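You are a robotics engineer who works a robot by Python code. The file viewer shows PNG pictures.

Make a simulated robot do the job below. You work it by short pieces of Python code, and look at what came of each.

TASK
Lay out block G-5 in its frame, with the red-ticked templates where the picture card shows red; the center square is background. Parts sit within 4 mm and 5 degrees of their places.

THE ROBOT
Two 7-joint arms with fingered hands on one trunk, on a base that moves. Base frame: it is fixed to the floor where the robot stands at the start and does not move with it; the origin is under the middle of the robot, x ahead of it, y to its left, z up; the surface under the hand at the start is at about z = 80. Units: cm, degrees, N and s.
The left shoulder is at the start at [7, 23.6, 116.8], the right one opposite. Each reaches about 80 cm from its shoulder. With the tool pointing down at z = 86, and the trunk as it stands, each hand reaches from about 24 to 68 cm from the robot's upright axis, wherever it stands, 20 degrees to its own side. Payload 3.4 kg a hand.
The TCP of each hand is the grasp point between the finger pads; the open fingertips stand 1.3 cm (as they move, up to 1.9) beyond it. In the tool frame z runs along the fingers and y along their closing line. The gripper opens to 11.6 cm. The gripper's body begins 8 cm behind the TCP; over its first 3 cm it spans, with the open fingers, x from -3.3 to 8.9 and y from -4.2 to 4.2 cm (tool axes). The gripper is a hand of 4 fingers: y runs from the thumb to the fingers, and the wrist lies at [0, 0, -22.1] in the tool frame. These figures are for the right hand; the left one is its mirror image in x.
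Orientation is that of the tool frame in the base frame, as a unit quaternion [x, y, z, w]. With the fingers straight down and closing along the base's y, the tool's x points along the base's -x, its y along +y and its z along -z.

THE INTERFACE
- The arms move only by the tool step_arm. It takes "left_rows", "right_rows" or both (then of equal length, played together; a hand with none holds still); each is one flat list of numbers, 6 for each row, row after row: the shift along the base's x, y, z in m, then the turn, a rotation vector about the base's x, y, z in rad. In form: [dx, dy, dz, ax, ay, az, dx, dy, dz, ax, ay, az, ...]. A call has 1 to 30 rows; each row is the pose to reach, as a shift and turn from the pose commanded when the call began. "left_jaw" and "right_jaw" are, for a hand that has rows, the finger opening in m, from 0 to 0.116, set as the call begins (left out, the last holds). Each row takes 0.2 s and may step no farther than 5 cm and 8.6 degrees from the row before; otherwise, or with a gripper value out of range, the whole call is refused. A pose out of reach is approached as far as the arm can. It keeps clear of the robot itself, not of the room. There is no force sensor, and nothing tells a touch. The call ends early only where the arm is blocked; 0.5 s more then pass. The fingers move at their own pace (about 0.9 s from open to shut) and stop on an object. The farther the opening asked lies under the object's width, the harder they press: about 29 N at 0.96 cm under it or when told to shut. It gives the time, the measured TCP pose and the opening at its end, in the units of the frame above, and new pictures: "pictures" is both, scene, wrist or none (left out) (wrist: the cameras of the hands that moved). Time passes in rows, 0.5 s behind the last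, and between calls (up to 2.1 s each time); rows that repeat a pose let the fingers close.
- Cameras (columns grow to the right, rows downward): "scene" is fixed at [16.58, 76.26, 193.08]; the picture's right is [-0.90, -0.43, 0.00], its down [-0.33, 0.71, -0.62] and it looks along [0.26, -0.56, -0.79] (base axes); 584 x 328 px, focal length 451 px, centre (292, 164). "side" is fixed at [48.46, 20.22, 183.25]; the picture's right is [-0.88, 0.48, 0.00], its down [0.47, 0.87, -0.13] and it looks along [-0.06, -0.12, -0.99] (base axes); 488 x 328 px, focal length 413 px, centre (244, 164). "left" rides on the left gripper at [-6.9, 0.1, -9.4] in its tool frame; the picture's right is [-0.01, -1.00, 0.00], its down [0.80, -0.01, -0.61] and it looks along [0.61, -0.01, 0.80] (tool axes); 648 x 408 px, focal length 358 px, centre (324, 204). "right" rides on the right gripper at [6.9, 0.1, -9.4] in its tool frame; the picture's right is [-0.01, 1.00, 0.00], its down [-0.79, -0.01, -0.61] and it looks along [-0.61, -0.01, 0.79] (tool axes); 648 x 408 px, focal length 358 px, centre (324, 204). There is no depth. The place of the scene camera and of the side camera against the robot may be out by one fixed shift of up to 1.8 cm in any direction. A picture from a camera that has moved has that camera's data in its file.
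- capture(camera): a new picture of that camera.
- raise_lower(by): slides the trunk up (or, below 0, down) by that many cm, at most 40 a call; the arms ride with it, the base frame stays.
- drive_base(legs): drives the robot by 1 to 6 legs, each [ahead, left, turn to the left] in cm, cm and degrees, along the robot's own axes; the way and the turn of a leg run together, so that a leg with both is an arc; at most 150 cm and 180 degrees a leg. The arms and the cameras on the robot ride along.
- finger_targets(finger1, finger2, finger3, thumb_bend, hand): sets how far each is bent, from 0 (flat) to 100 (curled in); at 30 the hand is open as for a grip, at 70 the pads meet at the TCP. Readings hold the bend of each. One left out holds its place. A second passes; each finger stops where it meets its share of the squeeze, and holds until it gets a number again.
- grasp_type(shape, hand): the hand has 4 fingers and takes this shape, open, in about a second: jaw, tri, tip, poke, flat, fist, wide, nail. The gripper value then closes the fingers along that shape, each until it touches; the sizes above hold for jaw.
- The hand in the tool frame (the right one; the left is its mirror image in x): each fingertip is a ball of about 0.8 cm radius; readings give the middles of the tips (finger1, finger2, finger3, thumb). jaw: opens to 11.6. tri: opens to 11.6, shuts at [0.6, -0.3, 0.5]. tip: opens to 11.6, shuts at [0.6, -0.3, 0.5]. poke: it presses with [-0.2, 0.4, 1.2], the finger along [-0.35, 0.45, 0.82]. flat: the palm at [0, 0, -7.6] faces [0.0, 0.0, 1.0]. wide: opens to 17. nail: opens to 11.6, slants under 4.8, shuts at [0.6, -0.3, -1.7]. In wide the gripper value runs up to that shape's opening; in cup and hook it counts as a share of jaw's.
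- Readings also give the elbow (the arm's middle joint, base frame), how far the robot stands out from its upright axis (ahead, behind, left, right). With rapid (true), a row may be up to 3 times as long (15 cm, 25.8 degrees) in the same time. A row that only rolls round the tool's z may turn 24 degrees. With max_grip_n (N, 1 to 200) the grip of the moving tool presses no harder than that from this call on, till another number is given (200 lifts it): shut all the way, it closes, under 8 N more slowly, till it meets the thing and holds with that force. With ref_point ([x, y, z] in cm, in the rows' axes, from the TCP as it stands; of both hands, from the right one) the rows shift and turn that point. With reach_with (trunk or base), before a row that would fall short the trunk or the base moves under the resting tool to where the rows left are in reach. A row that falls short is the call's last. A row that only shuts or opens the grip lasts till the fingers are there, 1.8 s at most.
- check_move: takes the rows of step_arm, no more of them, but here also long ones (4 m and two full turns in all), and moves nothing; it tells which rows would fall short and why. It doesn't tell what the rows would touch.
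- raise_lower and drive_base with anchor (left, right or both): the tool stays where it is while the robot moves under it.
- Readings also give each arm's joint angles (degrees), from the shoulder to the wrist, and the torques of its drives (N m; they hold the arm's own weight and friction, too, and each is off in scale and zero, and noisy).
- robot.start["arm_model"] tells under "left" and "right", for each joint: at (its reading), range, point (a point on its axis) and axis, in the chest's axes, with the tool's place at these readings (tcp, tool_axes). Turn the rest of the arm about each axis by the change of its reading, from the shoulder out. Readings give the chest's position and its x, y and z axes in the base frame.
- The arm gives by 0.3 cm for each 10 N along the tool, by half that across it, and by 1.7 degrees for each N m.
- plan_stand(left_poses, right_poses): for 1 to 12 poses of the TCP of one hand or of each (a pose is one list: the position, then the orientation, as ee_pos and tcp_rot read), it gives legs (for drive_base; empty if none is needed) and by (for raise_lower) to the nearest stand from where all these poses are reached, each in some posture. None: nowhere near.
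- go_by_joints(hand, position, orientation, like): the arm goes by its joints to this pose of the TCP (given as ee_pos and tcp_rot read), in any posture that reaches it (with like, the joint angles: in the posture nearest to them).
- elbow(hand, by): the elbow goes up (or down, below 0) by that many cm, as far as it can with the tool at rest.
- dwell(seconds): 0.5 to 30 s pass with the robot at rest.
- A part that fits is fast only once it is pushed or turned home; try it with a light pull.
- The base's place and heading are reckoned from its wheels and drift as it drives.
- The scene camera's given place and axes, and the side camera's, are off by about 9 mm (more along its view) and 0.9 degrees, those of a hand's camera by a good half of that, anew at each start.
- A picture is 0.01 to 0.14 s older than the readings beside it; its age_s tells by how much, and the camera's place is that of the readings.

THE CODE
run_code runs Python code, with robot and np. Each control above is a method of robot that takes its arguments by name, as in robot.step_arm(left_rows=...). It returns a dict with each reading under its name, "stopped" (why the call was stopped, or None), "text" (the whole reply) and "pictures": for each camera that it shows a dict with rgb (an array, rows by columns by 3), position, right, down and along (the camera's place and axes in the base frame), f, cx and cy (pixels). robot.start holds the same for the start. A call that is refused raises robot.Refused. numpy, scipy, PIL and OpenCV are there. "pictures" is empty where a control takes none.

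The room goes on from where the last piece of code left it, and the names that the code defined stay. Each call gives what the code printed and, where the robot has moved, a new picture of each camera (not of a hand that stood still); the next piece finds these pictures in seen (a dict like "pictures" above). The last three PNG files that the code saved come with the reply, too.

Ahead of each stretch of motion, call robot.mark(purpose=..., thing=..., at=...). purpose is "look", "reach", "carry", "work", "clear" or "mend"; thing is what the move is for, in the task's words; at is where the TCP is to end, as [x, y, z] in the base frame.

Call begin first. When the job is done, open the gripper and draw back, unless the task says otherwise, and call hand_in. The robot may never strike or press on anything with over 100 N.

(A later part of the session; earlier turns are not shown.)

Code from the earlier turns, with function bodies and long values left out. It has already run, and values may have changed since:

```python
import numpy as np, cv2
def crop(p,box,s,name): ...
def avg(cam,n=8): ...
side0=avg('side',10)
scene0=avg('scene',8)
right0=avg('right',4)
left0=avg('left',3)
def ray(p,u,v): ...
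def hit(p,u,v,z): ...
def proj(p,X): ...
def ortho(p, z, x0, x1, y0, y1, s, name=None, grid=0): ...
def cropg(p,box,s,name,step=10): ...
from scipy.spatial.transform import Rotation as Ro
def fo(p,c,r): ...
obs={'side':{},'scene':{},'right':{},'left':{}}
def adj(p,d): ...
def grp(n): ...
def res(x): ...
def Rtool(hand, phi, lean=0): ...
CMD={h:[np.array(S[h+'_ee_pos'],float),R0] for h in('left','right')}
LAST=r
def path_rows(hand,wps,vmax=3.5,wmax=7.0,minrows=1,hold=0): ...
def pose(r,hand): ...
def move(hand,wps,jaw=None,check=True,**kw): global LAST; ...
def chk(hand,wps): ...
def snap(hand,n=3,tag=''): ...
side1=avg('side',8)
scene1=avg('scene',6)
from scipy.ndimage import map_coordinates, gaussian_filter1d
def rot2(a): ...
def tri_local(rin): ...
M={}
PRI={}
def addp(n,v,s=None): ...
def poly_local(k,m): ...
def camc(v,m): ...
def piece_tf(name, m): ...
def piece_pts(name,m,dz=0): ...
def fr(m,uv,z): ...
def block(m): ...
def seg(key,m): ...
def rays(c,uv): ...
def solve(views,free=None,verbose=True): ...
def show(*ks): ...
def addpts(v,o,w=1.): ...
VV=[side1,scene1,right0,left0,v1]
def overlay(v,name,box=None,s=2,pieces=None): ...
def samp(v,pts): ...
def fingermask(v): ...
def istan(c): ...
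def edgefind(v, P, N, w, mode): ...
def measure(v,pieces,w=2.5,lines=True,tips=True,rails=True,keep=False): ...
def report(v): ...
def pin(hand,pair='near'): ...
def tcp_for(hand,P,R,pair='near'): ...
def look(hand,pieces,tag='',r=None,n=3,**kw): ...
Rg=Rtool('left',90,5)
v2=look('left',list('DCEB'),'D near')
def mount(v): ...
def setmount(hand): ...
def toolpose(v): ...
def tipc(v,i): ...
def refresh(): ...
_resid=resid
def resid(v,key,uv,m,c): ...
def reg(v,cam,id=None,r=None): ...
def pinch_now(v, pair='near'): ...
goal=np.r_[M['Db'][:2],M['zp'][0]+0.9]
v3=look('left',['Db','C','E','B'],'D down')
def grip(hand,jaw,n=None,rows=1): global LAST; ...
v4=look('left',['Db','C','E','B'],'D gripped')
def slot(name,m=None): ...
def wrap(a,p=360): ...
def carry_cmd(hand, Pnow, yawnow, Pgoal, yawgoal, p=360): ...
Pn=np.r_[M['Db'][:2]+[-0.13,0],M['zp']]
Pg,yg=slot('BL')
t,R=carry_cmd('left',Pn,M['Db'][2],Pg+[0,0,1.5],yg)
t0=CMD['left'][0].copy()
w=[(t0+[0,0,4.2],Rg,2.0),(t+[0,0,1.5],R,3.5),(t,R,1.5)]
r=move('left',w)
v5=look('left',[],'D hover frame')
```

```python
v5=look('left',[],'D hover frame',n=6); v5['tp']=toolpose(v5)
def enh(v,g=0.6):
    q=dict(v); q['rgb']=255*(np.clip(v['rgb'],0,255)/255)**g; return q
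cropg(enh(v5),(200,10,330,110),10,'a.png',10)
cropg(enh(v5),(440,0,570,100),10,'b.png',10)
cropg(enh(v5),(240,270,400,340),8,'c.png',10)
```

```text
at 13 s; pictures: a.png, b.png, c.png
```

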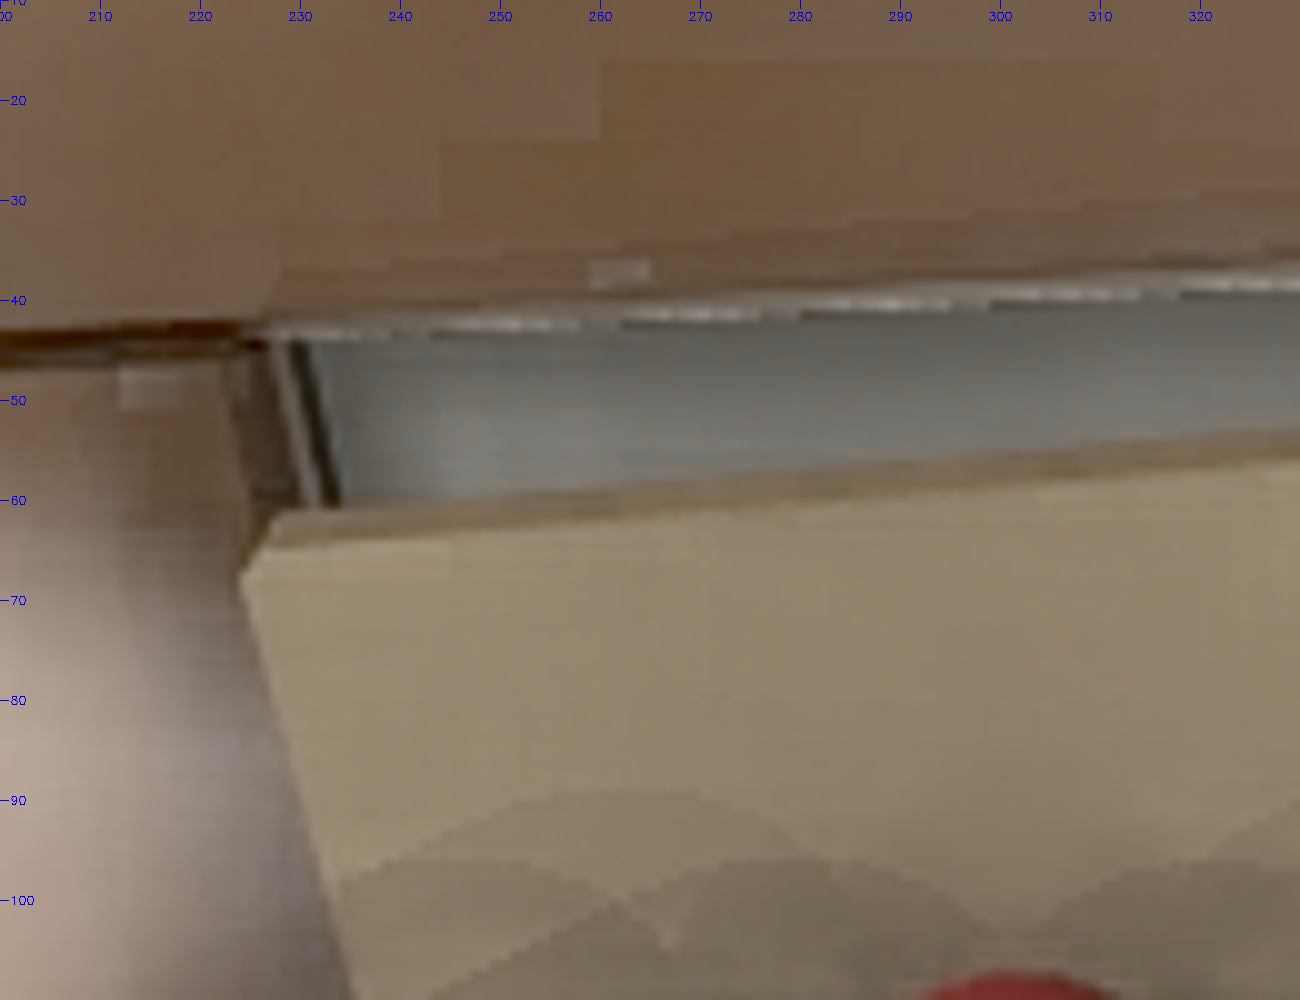

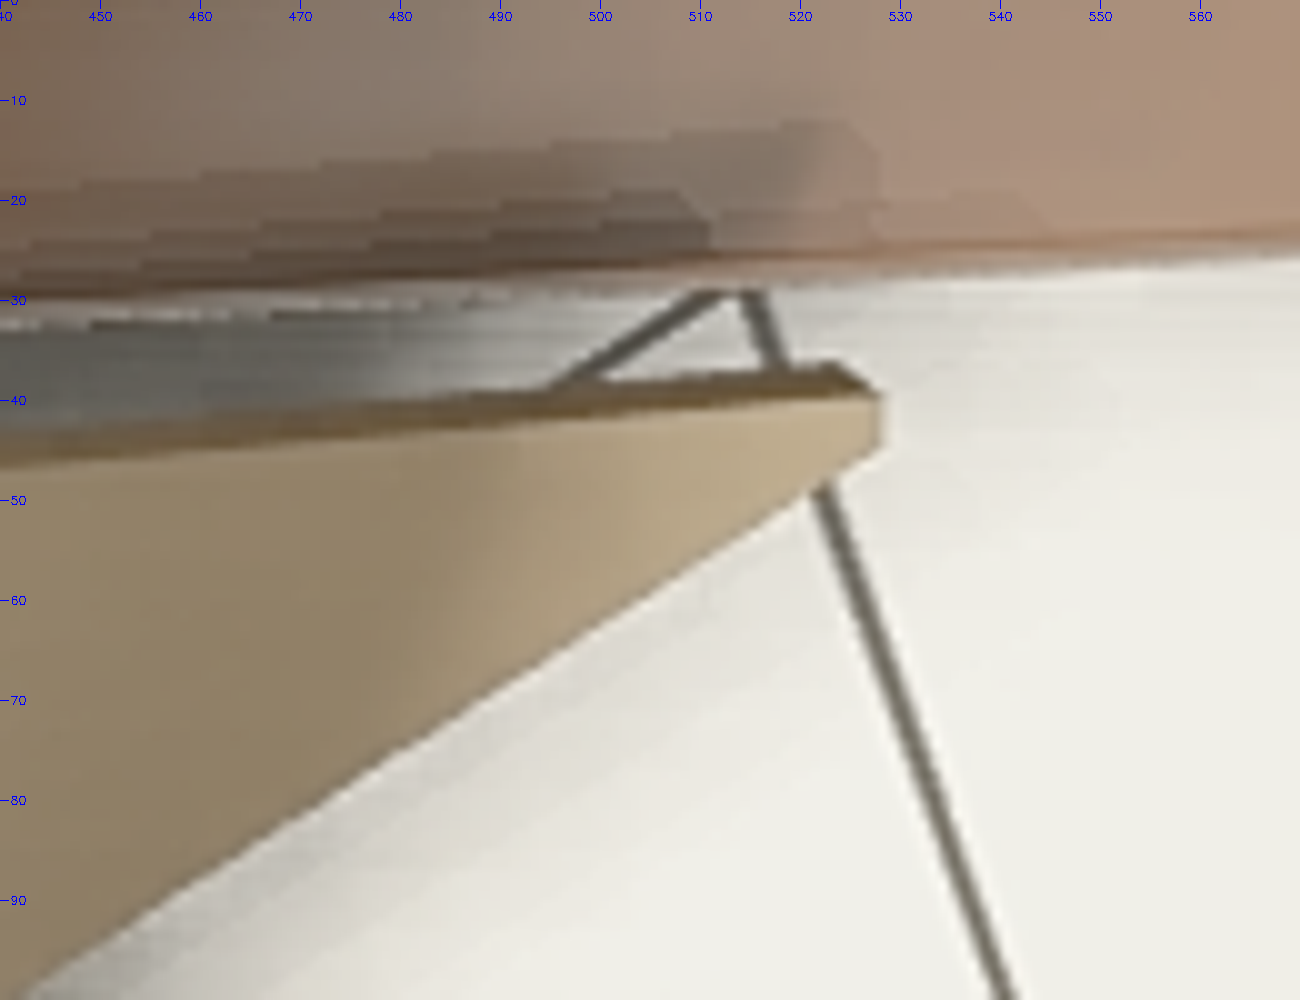

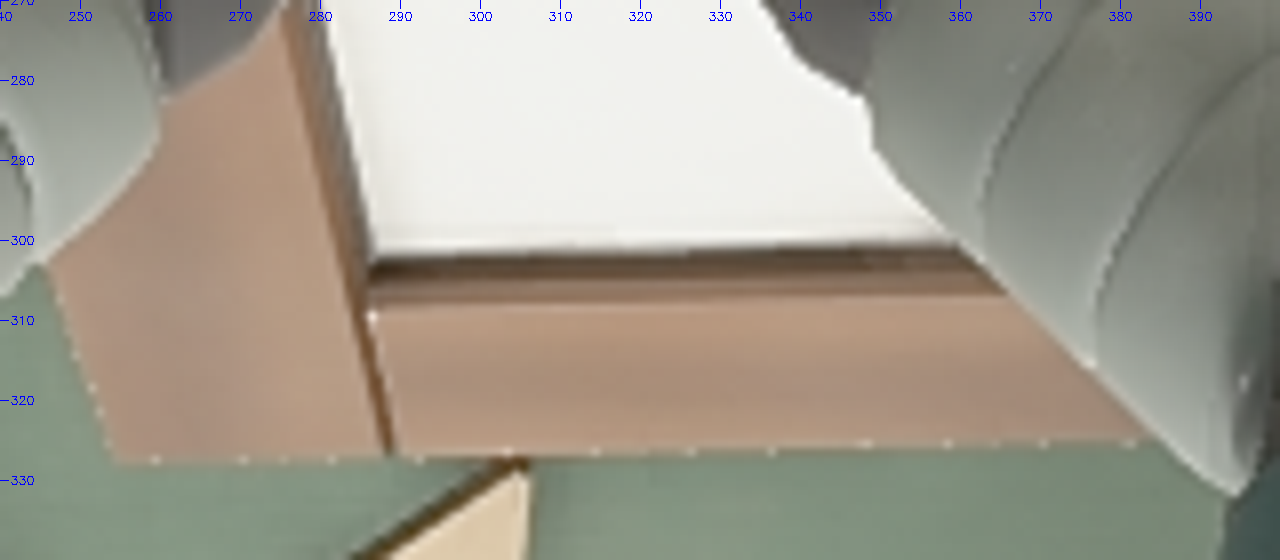

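```python
PRI['L']=(np.array([15.24]),np.array([0.01]))
_seg=seg
def seg(key,m):
    kind,name,i=key
    if kind=='pieceb':
        P=piece_pts(name,m,-m['th'][0]); return P[i],P[(i+1)%len(P)],P.mean(0)
    return _seg(key,m)
def resid(v,key,uv,m,c):
    if key[0] in('tip','tippt'): return _resid(v,key,uv,m,camc({k:v[k] for k in v if k!='id'},m))*0.3
    if key[0]=='pieceb':
        a,b,ce=seg(key,m); A,B_=proj(c,a),proj(c,b); t=(B_-A)/np.linalg.norm(B_-A); return (uv-A)@np.array([-t[1],t[0]])
    return _resid(v,key,uv,m,c)
def istan(c): return (c[...,0]>c[...,1]*1.0)&(c[...,0]>c[...,2]*1.15)&(c[...,0]>45)&(c[...,1]>0.72*c[...,0])
def edgefind(v,P,N,w,mode):
    s=np.arange(-w-3,w+3.01,0.25); H_,W_=v['rgb'].shape[:2]
    pts=P[:,None]+s[None,:,None]*N[:,None]; C=samp(v,pts); out=[]
    fm=fingermask(v) if v['cam'] in('left','right') else np.zeros((H_,W_),bool)
    for j in range(len(P)):
        q=P[j]
        if not(4<q[0]<W_-4 and 4<q[1]<H_-4): continue
        if mode!='tip' and fm[int(q[1]),int(q[0])]: continue
        c=C[j]; Y=c.mean(1); ok=np.abs(s)<=w; g=gaussian_filter1d(c,2,axis=0,order=1)*4
        if mode=='line': sc=gaussian_filter1d(Y,3,order=2)*16; th=3
        elif mode=='dark': sc=-g[:,0]; th=4
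        elif mode=='white': sc=-g[:,2]; th=15
        elif mode in('any','piece'): sc=np.linalg.norm(g,axis=1); th=8
        elif mode=='tip': sc=g[:,0]; th=8
        sc2=np.where(ok,sc,-1); i=int(np.argmax(sc2))
        if mode=='dark':   # first clear darkening on the way out
            pk=[k for k in range(1,len(s)-1) if ok[k] and sc[k]>=sc[k-1] and sc[k]>sc[k+1] and sc[k]>max(th,0.4*sc2[i])]
            if not pk: continue
            i=pk[0]
        if sc[i]<th or not ok[i-1] or not ok[i+1]: continue
        d=sc[i-1]-2*sc[i]+sc[i+1]; o=s[i]+(0.125*(sc[i-1]-sc[i+1])/d if d<0 else 0)
        ci=c[max(i-10,0)]; co=c[min(i+10,len(s)-1)]
        if mode in('piece','dark') and not istan(ci): continue
        if mode=='line' and (min(ci.min(),co.min())<90 or ci[2]<0.85*ci[0] or co[2]<0.85*co[0]): continue
        if mode=='white' and (ci.min()<120 or ci[2]<0.8*ci[0]): continue
        if mode=='tip' and not(ci[1]>1.15*ci[0]): continue
        out.append(q+o*N[j])
    return np.array(out).reshape(-1,2)
def measure(v,pieces,w=2.5,lines=True,tips=False,rails=True,keep=False,wl=None):
    c=camc(v,M); v['pieces']=pieces; wl=wl or w
    if not keep: v['meas']={}
    hand=v['cam'] in('left','right')
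    polys={k:proj(c,piece_pts(k,M)).astype(np.float32) for k in pieces if ((piece_pts(k,M)-c['position'])@c['along']).min()>2}
    def free(P,skip=None,mg=3):
        ok=np.ones(len(P),bool)
        for k,pl in polys.items():
            if k==skip or (skip is not None and '#' not in k): continue
            ok&=np.array([cv2.pointPolygonTest(pl,(float(a),float(b)),True)<-mg for a,b in P])
        return ok
    def doseg(key,mode,t0=.08,t1=.92,ww=w,wt=3.0,skip=None):
        a,b,ce=seg(key,M)
        X=a+np.linspace(t0,t1,40)[:,None]*(b-a); dep=(X-c['position'])@c['along']
        if min((a-c['position'])@c['along'],(b-c['position'])@c['along'])<2: return
        A,B_=proj(c,a),proj(c,b); n=int(np.clip(np.linalg.norm(B_-A)/3,5,60))
        P=proj(c,a+np.linspace(t0,t1,n)[:,None]*(b-a)); t=(B_-A)/np.linalg.norm(B_-A); N=np.array([-t[1],t[0]])
        if (proj(c,(a+b)/2*.9+ce*.1)-A)@N>0: N=-N
        P=P[free(P,skip,6 if hand else 2)]
        if len(P)<4: return
        uv=edgefind(v,P,np.tile(N,(len(P),1)),ww,mode)
        if len(uv)>=4: v['meas'][key]=(uv,wt/np.sqrt(max(len(uv),6)/3))
    for k in pieces:
        for i in range(len(poly_local(k[0],M))):
            a,b,ce=seg(('piece',k,i),M); a2,b2,_=seg(('pieceb',k,i),M); e=(b-a)/np.linalg.norm(b-a); n=(a-ce)-e*((a-ce)@e)
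            vis=(c['position']-a)@n>0
            A,B_,A2=proj(c,a),proj(c,b),proj(c,(a2+b2)/2); t=(B_-A)/np.linalg.norm(B_-A); wd=abs((A2-A)@[-t[1],t[0]])
            doseg(('piece',k,i),'dark' if (vis and wd>0.8) or not hand else 'piece',.1,.9,skip=k)
        if hand:
            R,t=piece_tf(k,M); ce=t+R[:,2]*M['kh'][0]
            if (ce-c['position'])@c['along']>2:
                e=ce-c['position']; a0=np.arctan2(e[1],e[0]); a=a0+np.linspace(-1.3,1.3,14)
                D_=np.c_[np.cos(a),np.sin(a),0*a]; P=proj(c,ce+M['kr']*D_); N=P-proj(c,ce); N/=np.linalg.norm(N,axis=1)[:,None]
                uv=edgefind(v,P,N,w,'any')
                if len(uv)>=5: v['meas'][('ktop',k)]=(uv,0.7)
                a=a+np.pi; D_=np.c_[np.cos(a),np.sin(a),0*a]; P=proj(c,t+M['kr']*D_); N=P-proj(c,t); N/=np.linalg.norm(N,axis=1)[:,None]
                uv=edgefind(v,P,N,w,'any')
                if len(uv)>=5: v['meas'][('kbot',k)]=(uv,0.7)
    if lines:
        for l in(1,2):
            for i in range(4): doseg(('line',l,i),'line',ww=wl)
    if rails:
        for i in range(4):
            a,b,ce=seg(('rail','rin',i),M); n=(a+b)/2-ce
            if (c['position']-a)@n>0: doseg(('rail','rin',i),'white',ww=wl,wt=1.5)
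            if hand: doseg(('rail','rout',i),'any',ww=wl,wt=1.0) if (c['position']-seg(('rail','rout',i),M)[0])@n<0 else None
def keeptips(v): return {k:x for k,x in v['meas'].items() if k[0]=='tip'}
for k in list(PRI):
    if k[0]=='v': PRI[k]=(np.zeros(6),np.array([.08]*3+[.15]*3))
def reg(v,cam,id=None,r=None):
    v['cam']=cam; v['meas']={}
    if id: v['id']=id; addp(id,[0]*6,[.08]*3+[.15]*3)
    if r is not None: v['tcp']=pose(r,cam); v['open']=r[cam+'_opening']
    return v
for v in VV:
    tp=keeptips(v)
    for k in tp: tp[k]=(tp[k][0],0.6)
    if v is left0: v['meas']={k:x for k,x in v['meas'].items() if k[0]!='railb'}
    else: measure(v,v['pieces'],w=2)
    v['meas'].update(tp)
VV.append(v5); refresh()
addpts(v5,{'D#10':(223,65),'D#12':(259,210),'D#1k':(300,144)}); v5['meas'][('pt',('piece','D#1',1))]=(np.array([538,39.]),.5)
PRI['D#1']=(M['D#1'].copy(),np.array([3,3,10,3,1.5,1.5]))
solve(VV,free=['D#1'])
for w_ in(4,2,2):
    measure(v5,['D#1','J'],w=w_,wl=3); solve(VV)
show('left','right','zp','zpaper','rail','rin','rout','big','small','sq','kh','frame','D#1',*[v['id'] for v in VV if 'id' in v]); report(v5)
overlay(enh(v5),'a.png'); print(slot('BL'))
```

```text
left [ 0.63 -0.01 -0.2   0.26  0.19  0.01] +- [0.03 0.03 0.07 0.08 0.11 0.11]
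  right [-0.24  0.09  0.99  0.06 -0.1   0.05] +- [0.06 0.06 0.07 0.19 0.19 0.16]
  zp [80.87] +- [0.08]
  zpaper [81.78] +- [0.07]
  rail [0.34] +- [0.02]
  rin [7.7] +- [0.02]
  rout [10.03] +- [0.03]
  big [2.1] +- [0.]
  small [1.51] +- [0.]
  sq [3.95] +- [0.02]
  kh [1.44] +- [0.01]
  frame [ 47.2   5.6 -10.6] +- [0.06 0.06 0.15]
  D#1 [42.93 11.97 -9.28 83.43 -0.9   1.13] +- [0.05 0.06 0.24 0.09 0.48 0.45]
  v0r [ 0.01 -0.04  0.03  0.04  0.   -0.  ] +- [0.06 0.07 0.07 0.14 0.13 0.13]
  v0l [-0.   -0.01 -0.01  0.02  0.01 -0.02] +- [0.07 0.07 0.08 0.12 0.11 0.13]
  v1 [ 0.03 -0.13 -0.04 -0.01  0.09  0.05] +- [0.05 0.04 0.05 0.08 0.09 0.08]
  v2 [ 0.01  0.06 -0.03  0.09 -0.1  -0.01] +- [0.04 0.04 0.04 0.08 0.08 0.08]
  v3 [-0.03  0.12  0.   -0.1   0.   -0.03] +- [0.04 0.04 0.04 0.08 0.1  0.08]
  v6 [-0.   -0.02  0.06  0.05  0.    0.01] +- [0.05 0.05 0.05 0.1  0.1  0.1 ]
v6 pieceD#10:60/0.0/0.3 pieceD#11:41/-0.0/0.2 pieceD#12:26/-0.0/0.3 ktopD#1:11/-0.2/0.3 kbotD#1:12/-0.1/0.1 pieceJ0:18/-0.1/0.1 pieceJ1:15/0.0/0.1 pieceJ2:10/-0.0/0.1 ktopJ:14/0.2/0.3 kbotJ:14/-0.0/0.1 line10:12/0.0/0.1 line13:59/-0.1/0.1 line20:9/-0.0/0.1 line21:15/-0.0/0.1 line22:51/0.1/0.1 line23:16/0.1/0.1 railrout0:24/-0.3/0.3 railrout1:24/-0.6/0.7 railrout2:42/0.1/0.2 railrin3:18/0.1/0.1
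(array([42.80713625, 12.01294189, 82.07924288]), np.float64(-10.597514400027535))
at 13 s; pictures: a.png
```

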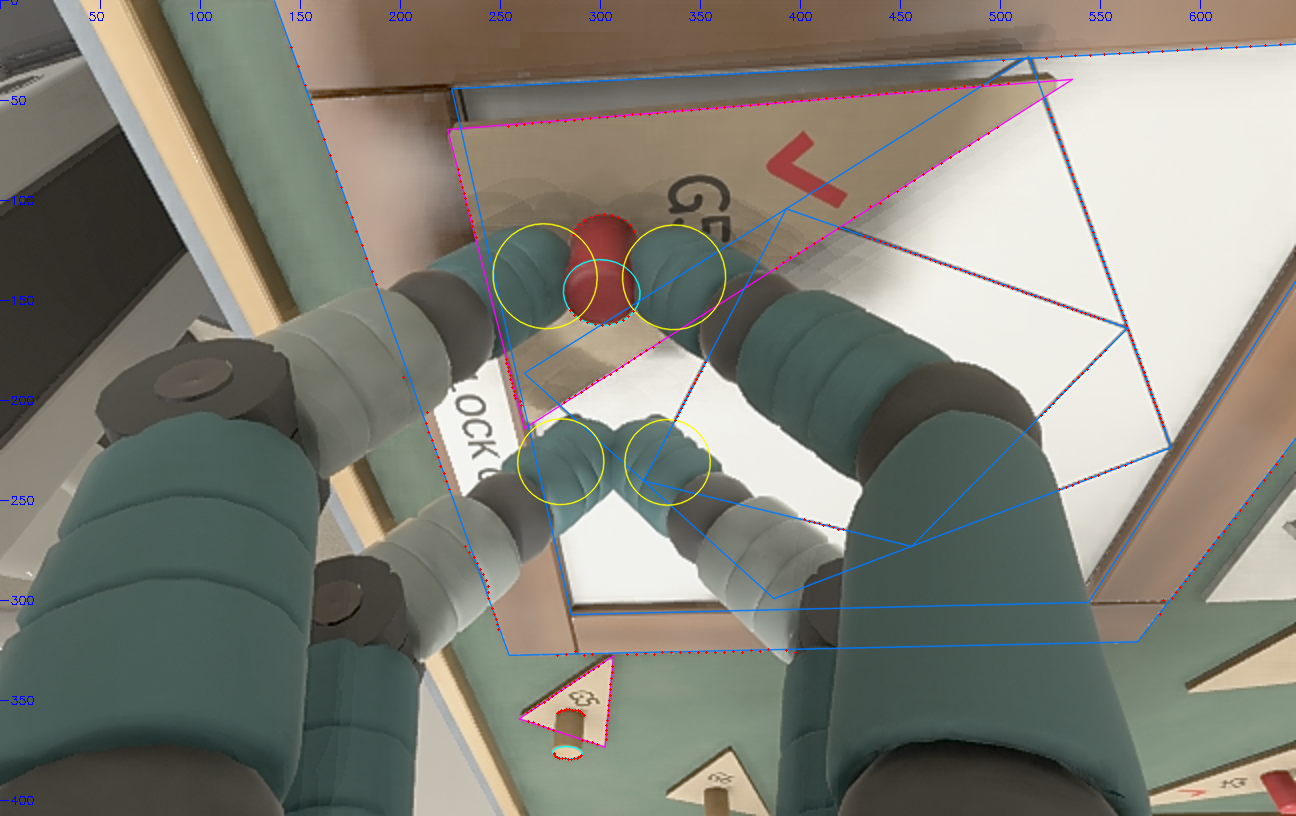

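```python
def outward(name):
    # shift that moves both legs outward by one unit
    P,y=slot(name); return np.r_[rot2(y)@[-1,1],0]
def place_cmd(hand,held,Pgoal,yawgoal,ktilt=0.7,p=360):
    q=M[held]; Pnow=np.array([q[0],q[1],q[3]])
    dR=Ro.from_euler('z',wrap(yawgoal-q[2],p),degrees=True)*Ro.from_rotvec(-ktilt*np.radians([q[4],q[5],0])); t,R=CMD[hand]
    return np.array(Pgoal)+dR.apply(t-Pnow),dR*R
NH=[1]
def heldlook(hand,k,Pexp,yexp,others=(),tilt=(0,0),ws=(5,3,2),name='a.png'):
    NH[0]+=1; h='%s#%d'%(k,NH[0]); addp(h,[Pexp[0],Pexp[1],yexp,Pexp[2],*tilt],[3,3,10,3,1.5,1.5]); PRI[h][0][4:]=0
    v=look(hand,[],h,n=4); VV.append(v); refresh()
    loc=[v['id'],h]+[o for o in others if '@' in o]
    for i,w_ in enumerate(ws):
        measure(v,[h,*others],w=w_,wl=w_); solve([v],free=loc[:2])
    solve([u for u in VV if any(o in u.get('pieces',()) for o in loc[1:])],free=loc)
    show(*loc); report(v); overlay(enh(v),name); return v,h
def rel(h,name):
    P,y=slot(name); q=M[h]; d=rot2(-y)@(q[:2]-P[:2])
    print(h,'vs',name,': legs outward (short leg, long leg)',np.round([-d[0],d[1]],3),'dyaw',round(wrap(q[2]-y,90 if name=='C' else 360),2),('dz %.3f tilt %s'%(q[3]-P[2],np.round(q[4:],2)) if len(q)>3 else ''))
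Pg,yg=slot('BL'); o=outward('BL')
t1,R1=place_cmd('left','D#1',Pg-0.12*o+[0,0,0.15],yg); t2,_=place_cmd('left','D#1',Pg+0.07*o+[0,0,0.05],yg)
robot.mark(purpose="carry",thing="large red-ticked G5 template to the near-left corner of the frame",at=[float(a) for a in t2])
r=move('left',[(t1,R1,0.7),(t2,R1,0.2)])
v,h=heldlook('left','D',Pg+0.07*o+[0,0,0.05],yg,['J']); rel(h,'BL')
```

```text
rows 5 t 14.0 stopped None pos [42.28 10.17 83.84] err [-0.12 -0.14  0.14] roterr [-0.05 -0.03 -0.03] open 0.39
  joints [63.7, 39.1, -79.3, 107.8, -109.2, 86.4, 51.3] elbow [27.78, 38.88, 107.19] chest [0.41, 0.08, 116.69]
  v7 [-0.08  0.06  0.11 -0.   -0.07  0.01] +- [0.02 0.02 0.02 0.06 0.06 0.05]
  D#2 [ 42.8   12.02 -10.36  82.26  -0.35  -0.1 ] +- [0.02 0.02 0.19 0.04 0.54 0.47]
v7 pieceD#20:60/0.1/0.2 pieceD#21:43/-0.0/0.3 pieceD#22:26/0.0/0.2 ktopD#2:10/-0.4/0.4 kbotD#2:13/0.1/0.2 pieceJ0:19/-0.1/0.1 pieceJ1:15/0.0/0.1 pieceJ2:9/0.0/0.1 ktopJ:14/0.1/0.1 kbotJ:14/0.1/0.2 line10:15/-0.0/0.1 line13:60/-0.1/0.1 line21:13/0.0/0.0 line22:58/0.1/0.1 line23:23/0.1/0.1 railrout0:18/-0.3/0.3 railrout1:22/-0.6/0.6 railrout2:37/0.2/0.2 railrin3:13/-0.2/0.2
D#2 vs BL : legs outward (short leg, long leg) [0.013 0.003] dyaw 0.23 dz 0.184 tilt [-0.35 -0.1 ]
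at 14 s; pictures: scene, left, side, a.png
```

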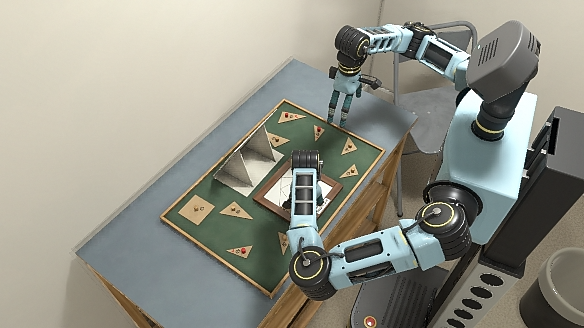

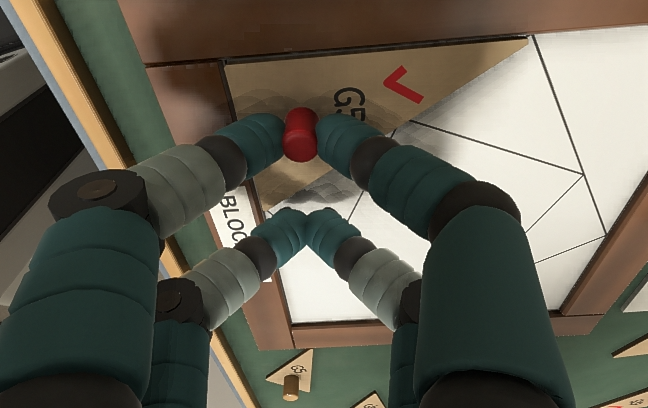

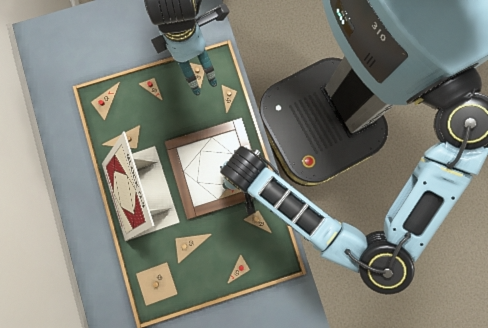

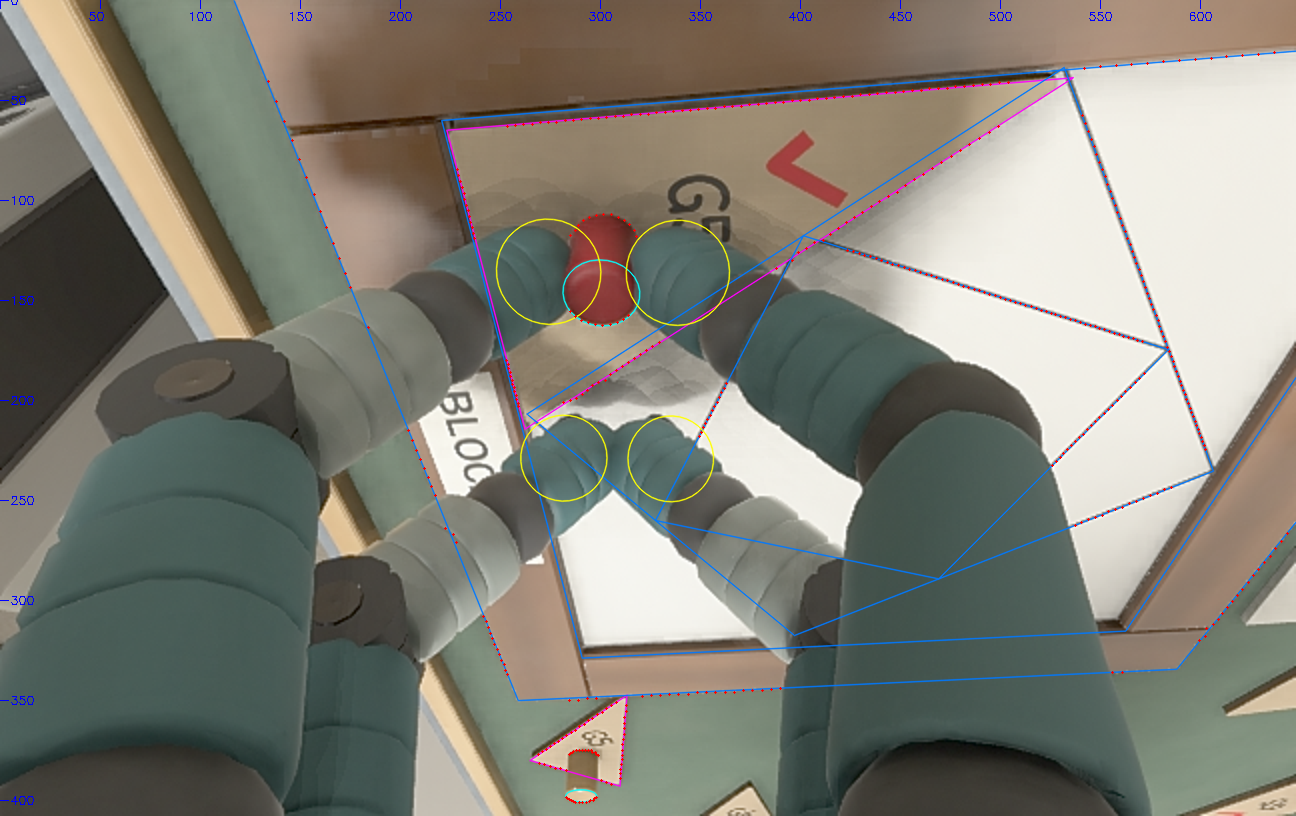

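```python
t2,R2=place_cmd('left',h,Pg+0.08*o+[0,0,-0.02],yg,ktilt=0)
r=move('left',[(t2,R2,0.3)])
v,h=heldlook('left','D',Pg+0.07*o,yg,['J']); rel(h,'BL')
```

```text
rows 1 t 14.6 stopped None pos [42.35 10.33 83.55] err [ 0.01 -0.07  0.06] roterr [ 0.11 -0.06  0.2 ] open 0.38
  joints [63.5, 39.3, -79.4, 108.0, -109.4, 86.2, 51.2] elbow [27.98, 38.9, 106.93] chest [0.41, 0.06, 116.7]
  v8 [ 0.07  0.04  0.07 -0.06 -0.13  0.01] +- [0.02 0.02 0.02 0.06 0.06 0.05]
  D#3 [ 4.273e+01  1.209e+01 -1.058e+01  8.204e+01  1.000e-02 -4.000e-01] +- [0.02 0.02 0.18 0.04 0.49 0.43]
v8 pieceD#30:60/0.0/0.3 pieceD#31:42/-0.0/0.3 pieceD#32:24/-0.0/0.1 ktopD#3:11/-0.4/0.4 kbotD#3:12/0.1/0.3 pieceJ0:19/-0.1/0.1 pieceJ1:15/0.0/0.1 pieceJ2:9/0.1/0.2 ktopJ:11/0.1/0.4 kbotJ:14/0.1/0.2 line10:16/0.0/0.1 line13:60/-0.0/0.0 line21:15/-0.0/0.1 line22:60/0.2/0.2 line23:23/0.1/0.1 railrout0:16/-0.8/0.8 railrout1:21/-0.7/0.7 railrout2:38/0.2/0.2 railrin3:13/-0.3/0.3
D#3 vs BL : legs outward (short leg, long leg) [0.093 0.063] dyaw 0.02 dz -0.043 tilt [ 0.01 -0.4 ]
at 15 s; pictures: scene, side, a.png
```

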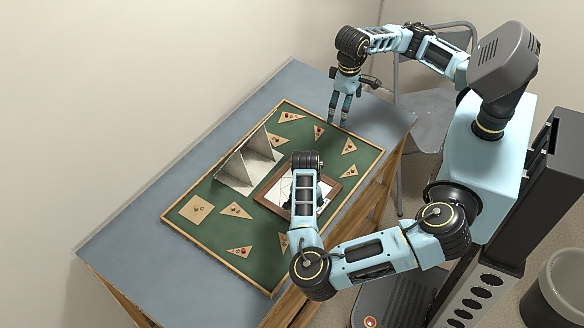

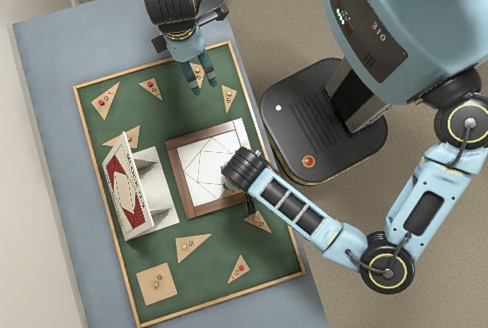

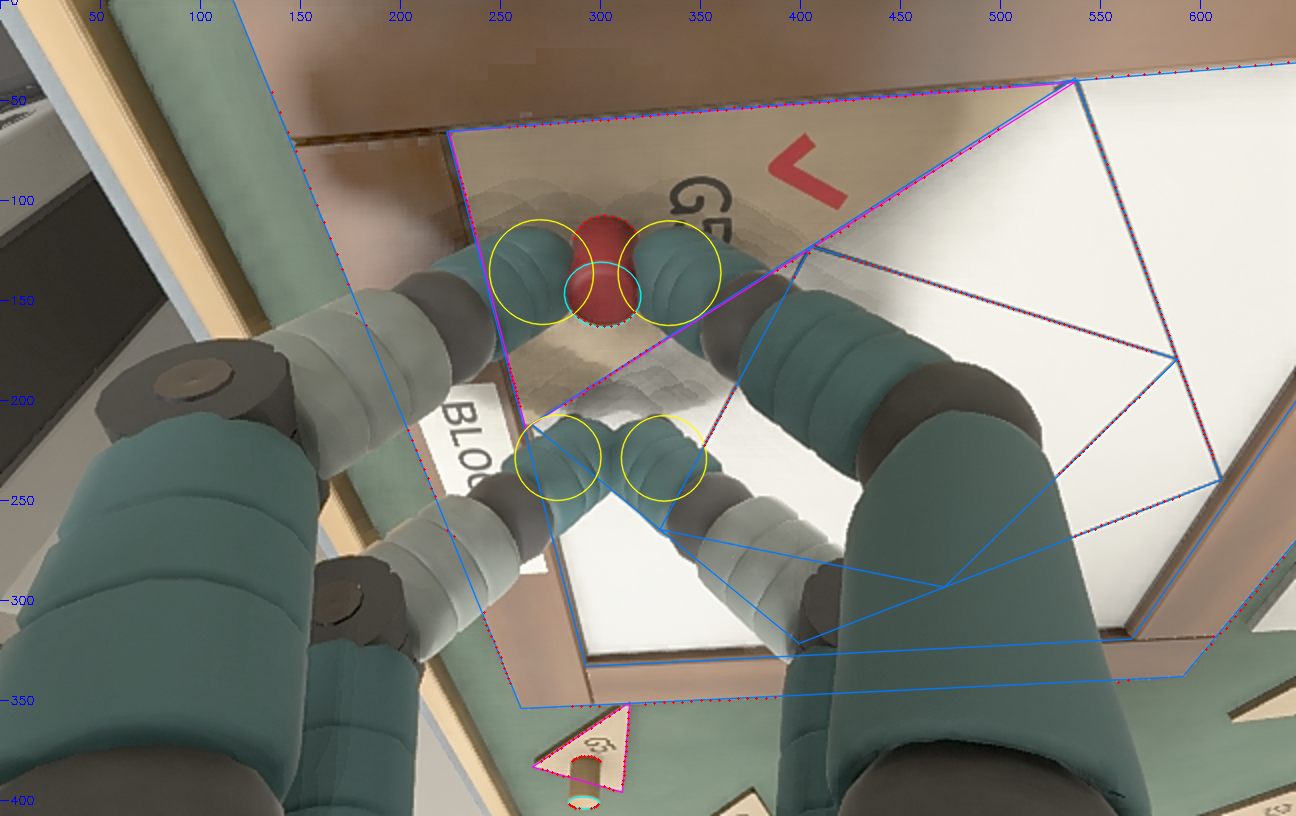

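```python
robot.mark(purpose="clear",thing="large red-ticked G5 template in the near-left corner",at=[float(a) for a in CMD['left'][0]+[0,0,4]])
r=grip('left',2.6)
def placedlook(hand,k,q,slotname,others=(),name='a.png'):
    n=k+'@'; addp(n,q[:3],[1,1,5]); v=look(hand,[],n,n=4); VV.append(v); refresh()
    for w_ in(4,2,2):
        measure(v,[n,*others],w=w_); solve([v],free=[v['id'],n])
    rel(n,slotname); report(v); overlay(enh(v),name); return v
v=placedlook('left','D',M[h],'BL',['J'])
def tri(obsl):
    A=np.zeros((3,3)); b=np.zeros(3)
    for vv,uv in obsl:
        o_,d=ray(camc(vv,M),*uv); d=d/np.linalg.norm(d); Pm=np.eye(3)-np.outer(d,d); A+=Pm; b+=Pm@o_
    return np.linalg.solve(A,b)
cTR=tri([(side1,obs['side']['cTR']),(scene1,obs['scene']['cTR']),(right0,obs['right']['cTR'])])
cTL=hit(camc(side1,M),*obs['side']['cTL'],cTR[2]); zf=M['zp'][0]-0.2
cBR=hit(camc(right0,M),366,276,zf); cBL=hit(camc(side1,M),*fo(side0,541,55),zf)
cNR=hit(camc(right0,M),*obs['right']['cNR'],zf); cNL=hit(camc(side1,M),*obs['side']['cNL'],zf)
gR0=tri([(right0,(426,201)),(side1,fo(side0,763,305))]); gR1=tri([(right0,(451,352)),(scene1,fo(scene0,958,160))])
for n_ in 'cTR cTL cBR cBL cNR cNL gR0 gR1'.split(): print(n_,np.round(eval(n_),1))
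```

```text
t 16.2 None open 2.9 [56.0, 61.0, 61.0, 61.0] [[-1.91, 2.87, 0.35], [1.92, 2.14, 0.38], [1.89, -2.18, 0.45], [-1.94, -2.05, 0.38]] [42.34, 10.4, 83.83]
D@ vs BL : legs outward (short leg, long leg) [0.075 0.073] dyaw -0.03 
v9 pieceD@0:60/0.2/0.3 pieceD@1:46/0.1/0.2 pieceD@2:50/0.0/0.1 ktopD@:14/-0.7/0.7 kbotD@:14/0.4/0.4 pieceJ0:19/-0.1/0.1 pieceJ1:15/-0.2/0.2 pieceJ2:9/0.2/0.2 ktopJ:13/0.3/0.4 kbotJ:14/0.2/0.2 line10:7/-0.1/0.1 line11:57/-0.2/0.2 line13:59/-0.1/0.1 line20:12/0.0/0.1 line21:20/-0.0/0.0 line22:58/0.2/0.2 line23:10/0.1/0.1 railrout0:17/-0.5/0.5 railrout1:25/-0.6/0.6 railrout2:41/0.0/0.2 railrin3:13/-0.3/0.3
cTR [ 60.1  -6.8 100.9]
cTL [ 63.1  12.9 100.9]
cBR [71.5 -8.5 80.7]
cBL [74.7 11.2 80.7]
cNR [58.1 -6.4 80.7]
cNL [61.  13.3 80.7]
gR0 [59.2 -2.6 80.7]
gR1 [62.9 -3.2 96.2]
at 16 s; pictures: scene, left, side, a.png
```

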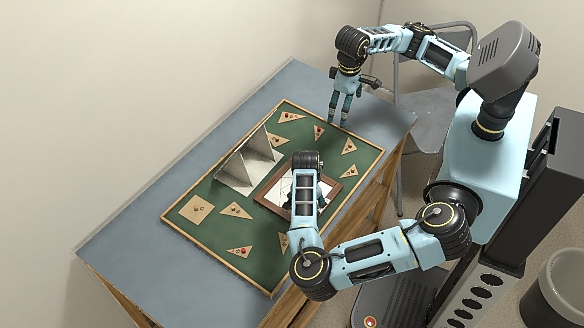

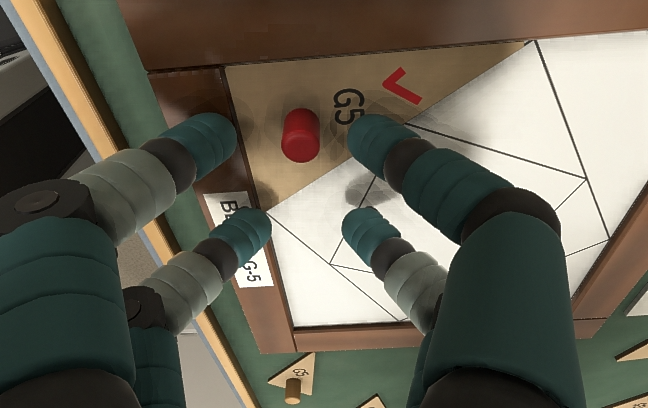

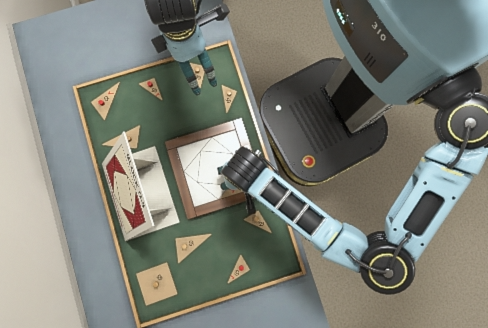

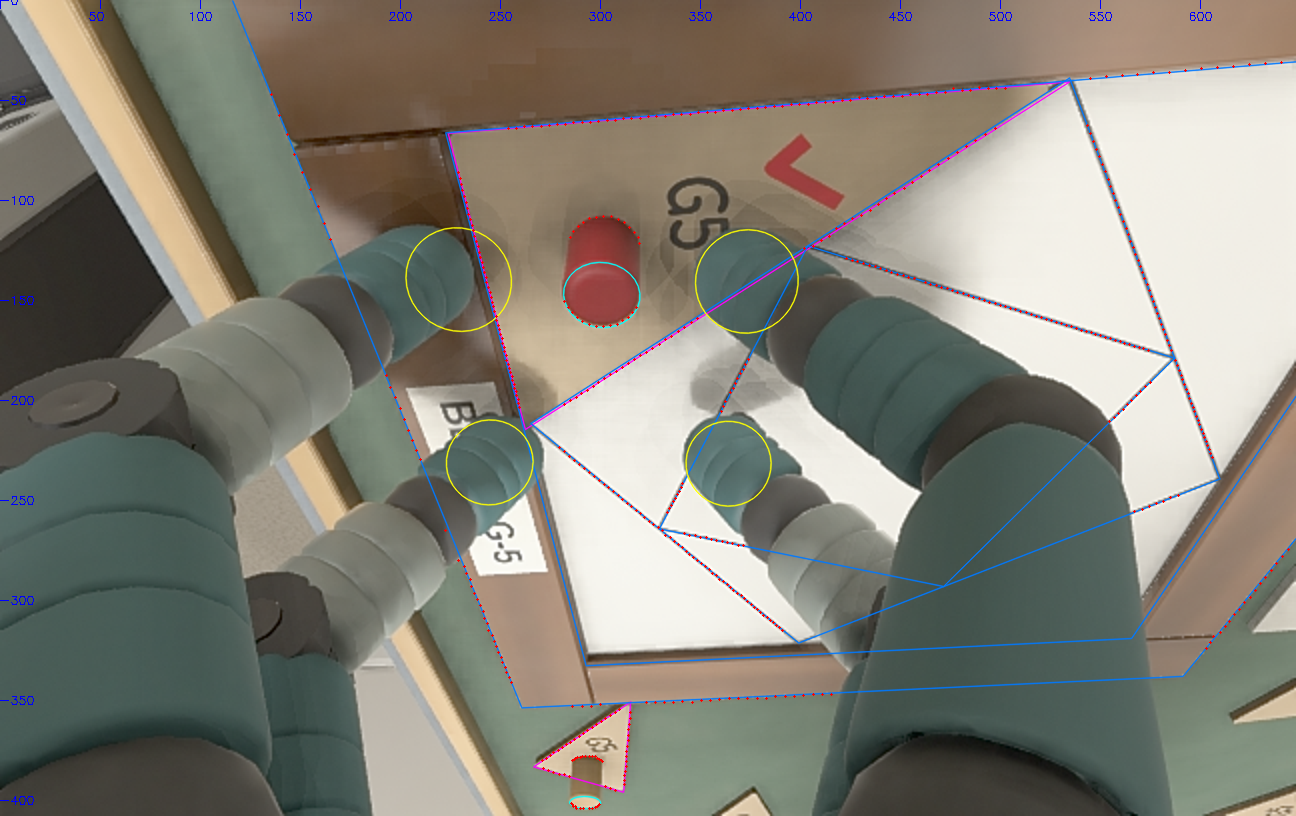

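```python
from scipy.spatial import cKDTree
def quadpts(a,b,c,d,n=30):
    s=np.linspace(0,1,n)[:,None,None]; t=np.linspace(0,1,n)[None,:,None]
    return ((a*(1-s)+b*s)*(1-t)+(d*(1-s)+c*s)*t).reshape(-1,3)
lat=(cTL-cTR)/np.linalg.norm(cTL-cTR); gRb=gR0+(cBR-cNR); sh=lat*(np.linalg.norm(cTL-cTR)-2*3.9)
CARD=np.r_[quadpts(cTR,cTL,cBL,cBR,45),quadpts(cNR,cNL,cBL,cBR),quadpts(gR0,gRb,gR1,gR1),quadpts(gR0+sh,gRb+sh,gR1+sh,gR1+sh)]
CARDU=CARD[CARD[:,2]>81.2]
def boxd(P,lo,hi): return np.linalg.norm(np.maximum(np.maximum(np.array(lo)-P,P-np.array(hi)),0),axis=1)
def clear(hand,p,R):
    P=R.inv().apply(CARDU-p)
    if hand=='left': P=P*[-1,1,1]
    return min(boxd(P,[-3.3,-5.2,-19],[3.3,5.2,-2.5]).min(),boxd(P,[-2.8,-3.5,-2.5],[2.8,3.5,1.3]).min(),boxd(P,[3.3,-2,-14],[9.2,2,-8]).min(),
               boxd(P,[-5.3,-1.6,-15],[-3.3,1.6,-10.5]).min(),(np.linalg.norm(P-[0,0,-22.1],axis=1)-5.5).min())
def pathclear(hand,w,**kw):
    Z=path_rows(hand,w,**kw); p0,Rc=CMD[hand]
    return np.round([clear(hand,p0+100*z[:3],Ro.from_rotvec(z[3:])*Rc) for z in Z],1)
Rg=Rtool('left',100,18); GZ=0.9
tg=tcp_for('left',[*M['B'][:2],M['zp'][0]+GZ],Rg); print('clear at grip',clear('left',tg,Rg))
t0,R_=CMD['left']
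w=[(t0+[0,0,3.5],R_,2.5),(tg+[0,0,4.2],Rg,4),(tg+[0,0,3],Rg,2)]
print(pathclear('left',w)); print(chk('left',w+[(tg,Rg)]))
Pg,yg=slot('TL'); Rp=Ro.from_euler('z',wrap(yg-M['B'][2]),degrees=True)*Rg; tp_=tcp_for('left',Pg+[0,0,GZ],Rp)
print('place',clear('left',tp_,Rp),chk('left',w+[(tg,Rg),(tp_+[0,0,2],Rp),(tp_,Rp)]))
```

```text
clear at grip 3.9347917642378634
[14.1 14.2 12.   8.7  5.2  2.9  2.5  3.1  3.3]
every row is in reach
left fingertips at the last pose, as now bent (base frame): [[59.4, 18.6, 81.9], [60.9, 15.1, 83.1], [65.0, 15.8, 83.0], [64.4, 19.4, 81.9]]
place 2.6427398037845578 every row is in reach
left fingertips at the last pose, as now bent (base frame): [[54.4, 7.2, 83.2], [57.6, 9.2, 84.3], [56.2, 13.2, 84.2], [52.7, 11.9, 83.2]]
at 16 s; pictures: scene, side
```

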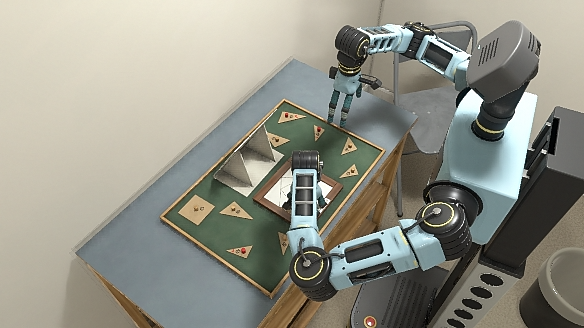

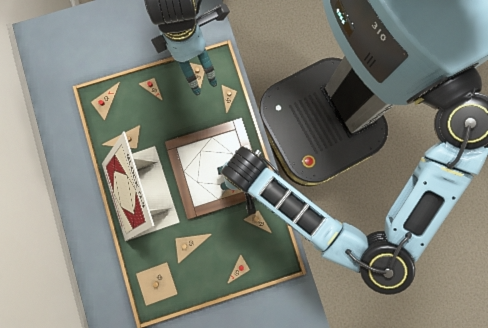

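```python
w=[(t0+[0,0,3.5],R_,2.5),(tg+[-6,1.5,4.2],Rg,4),(tg+[0,0,3],Rg,3)]
print(pathclear('left',w))
robot.mark(purpose="reach",thing="large plain G5 template (left)",at=[float(a) for a in tg])
r=move('left',w,jaw=2.6); print(r['left_fingertips'])
def picklook(hand,k,others=(),name='a.png',ws=(6,3,2)):
    v=look(hand,[],k,n=3); VV.append(v); refresh(); old=M[k].copy()
    for w_ in ws:
        measure(v,[k,*others],w=w_); solve([v],free=[v['id']])
    solve([u for u in VV if k in u.get('pieces',())],free=[v['id'],k])
    show(k,v['id']); print('moved',np.round(M[k]-old,2),'pinch',np.round(pinch_now(v),2)); report(v); overlay(enh(v,.8),name); return v
v=picklook('left','B',['D@'])
```

```text
[14.1 14.4 13.  10.5  7.6  6.4  6.3  4.8  3.6  3.3]
rows 10 t 19.2 stopped None pos [62.62 17.48 86.  ] err [-0.1   0.06  0.16] roterr [-0.07  0.19  0.07] open 2.66
  joints [70.7, 24.9, -68.0, 49.1, -96.4, 79.3, 29.5] elbow [31.89, 32.54, 109.1] chest [0.29, -0.07, 116.82]
[[-1.92, 2.09, 0.42], [1.92, 2.14, 0.38], [1.89, -2.18, 0.45], [-1.94, -2.05, 0.38]]
  B [ 62.44  19.04 159.54] +- [0.01 0.01 0.11]
  v10 [ 0.   -0.06  0.   -0.07  0.13  0.03] +- [0.03 0.02 0.02 0.08 0.09 0.06]
moved [ 0.01 -0.    0.01] pinch [62.3  19.2  84.93]
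v10 pieceB0:60/0.0/0.1 pieceB1:60/0.1/0.1 pieceB2:51/-0.0/0.0 ktopB:14/-0.3/0.3 kbotB:13/0.3/0.4 line10:5/0.0/0.2 line13:17/-0.1/0.2 line22:7/0.0/0.1 railrin0:17/0.2/0.2 railrout0:21/0.6/0.7 railrin3:14/-0.6/0.6
at 19 s; pictures: scene, left, side, a.png
```

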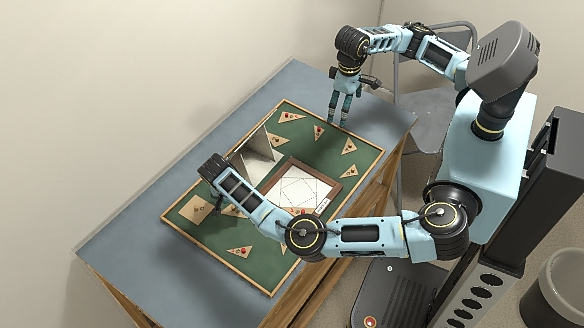

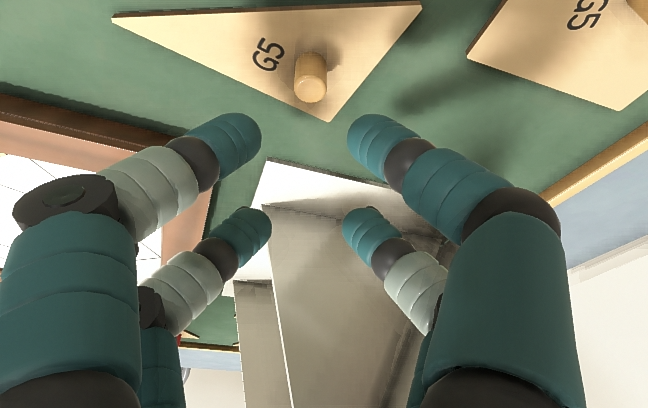

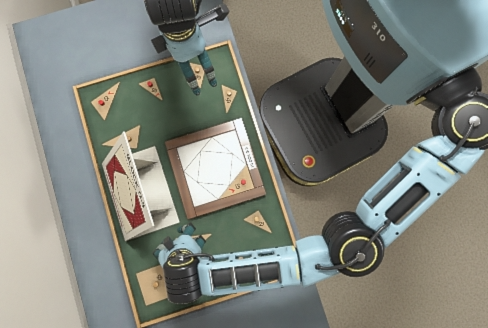

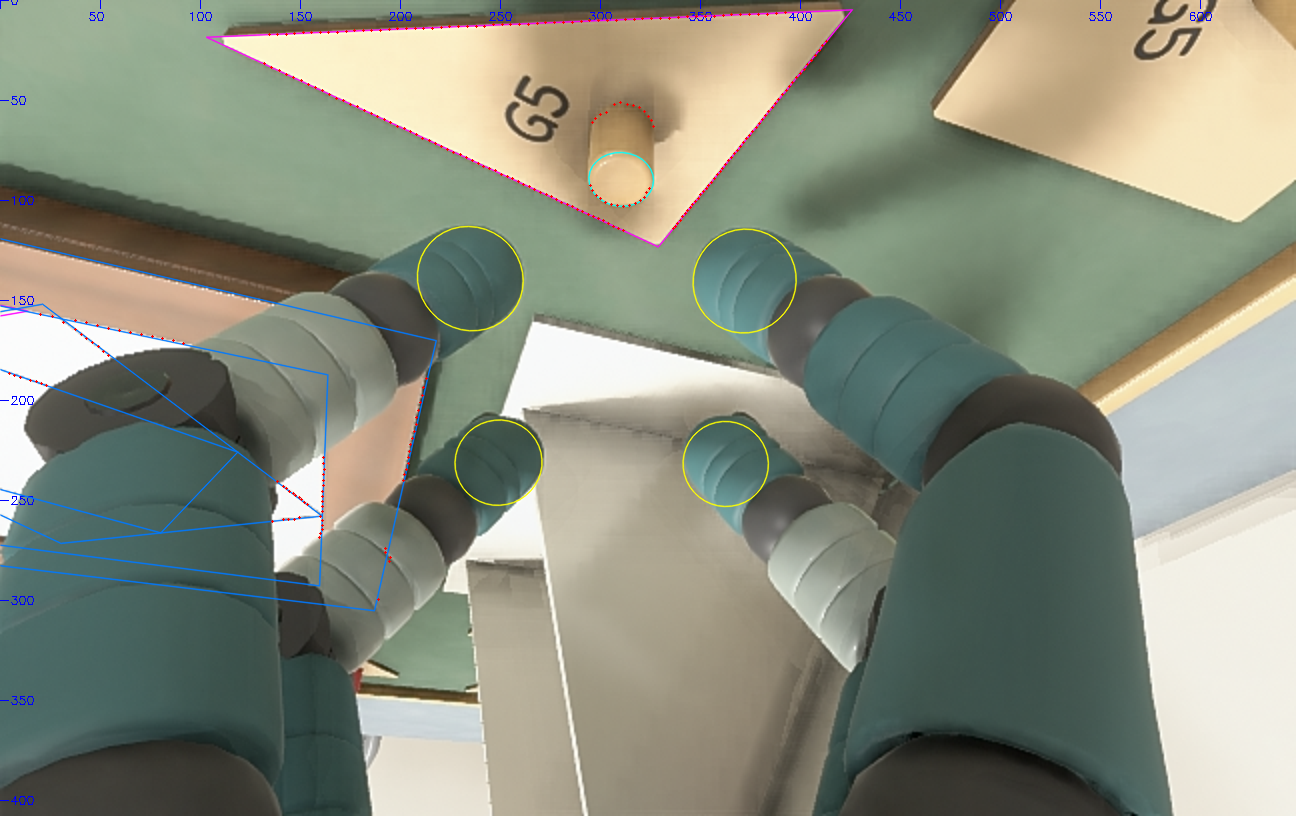

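```python
def descend_grip(hand,k,v,pair='near',others=(),gz=0.9):
    goal=np.r_[M[k][:2],M['zp'][0]+gz]; t=CMD[hand][0]+goal-pinch_now(v,pair); R=CMD[hand][1]
    d=t-CMD[hand][0]
    w=[(t,R,1.5)] if np.linalg.norm(d[:2])<0.5 else [(t+[0,0,2],R,2.5),(t,R,1.5)]
    move(hand,w)
    v2_=look(hand,[],k,n=2); VV.append(v2_); refresh()
    for w_ in(6,3,2):
        measure(v2_,[k,*others],w=w_); solve([v2_],free=[v2_['id']])
    e=pinch_now(v2_,pair)-goal; n=sum(len(x[0]) for kk,x in v2_['meas'].items() if kk[0]=='piece' and kk[1]==k)
    print('pinch error',np.round(e,2),'edge pts',n); show(v2_['id'])
    if np.abs(e[:2]).max()<0.2 and -0.15<e[2]<0.25 and n>60:
        grip(hand,0,8); v3_=look(hand,[k],k,n=1); v3_['tp']=toolpose(v3_); M[v3_['id']]=M[v2_['id']].copy()
        for kk in('position','right','down','along'): v3_[kk]=v2_[kk]
        overlay(enh(v3_,.8),'a.png'); return v2_,True
    overlay(enh(v2_,.8),'a.png'); return v2_,False
vd,ok=descend_grip('left','B',v); print(ok)
```

```text
rows 4 t 20.4 stopped None pos [62.58 17.24 82.99] err [-0.28 -0.02  0.31] roterr [-0.07  0.19  0.07] open 2.66
  joints [68.6, 22.3, -68.6, 44.4, -96.7, 76.1, 26.7] elbow [32.15, 31.4, 108.09] chest [0.28, -0.07, 116.83]
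pinch error [-0.07 -0.17  0.09] edge pts 136
  v11 [-0.04  0.04  0.04  0.01  0.12  0.02] +- [0.02 0.03 0.02 0.12 0.09 0.06]
t 21.2 None open 0.94 [66.0, 66.0, 68.0, 67.0] [[-1.86, 1.32, 0.51], [1.93, 1.3, 0.35], [1.89, -0.98, 0.53], [-1.79, -1.33, 0.47]] [62.68, 17.21, 82.93]
True
at 21 s; pictures: scene, left, side, a.png
```

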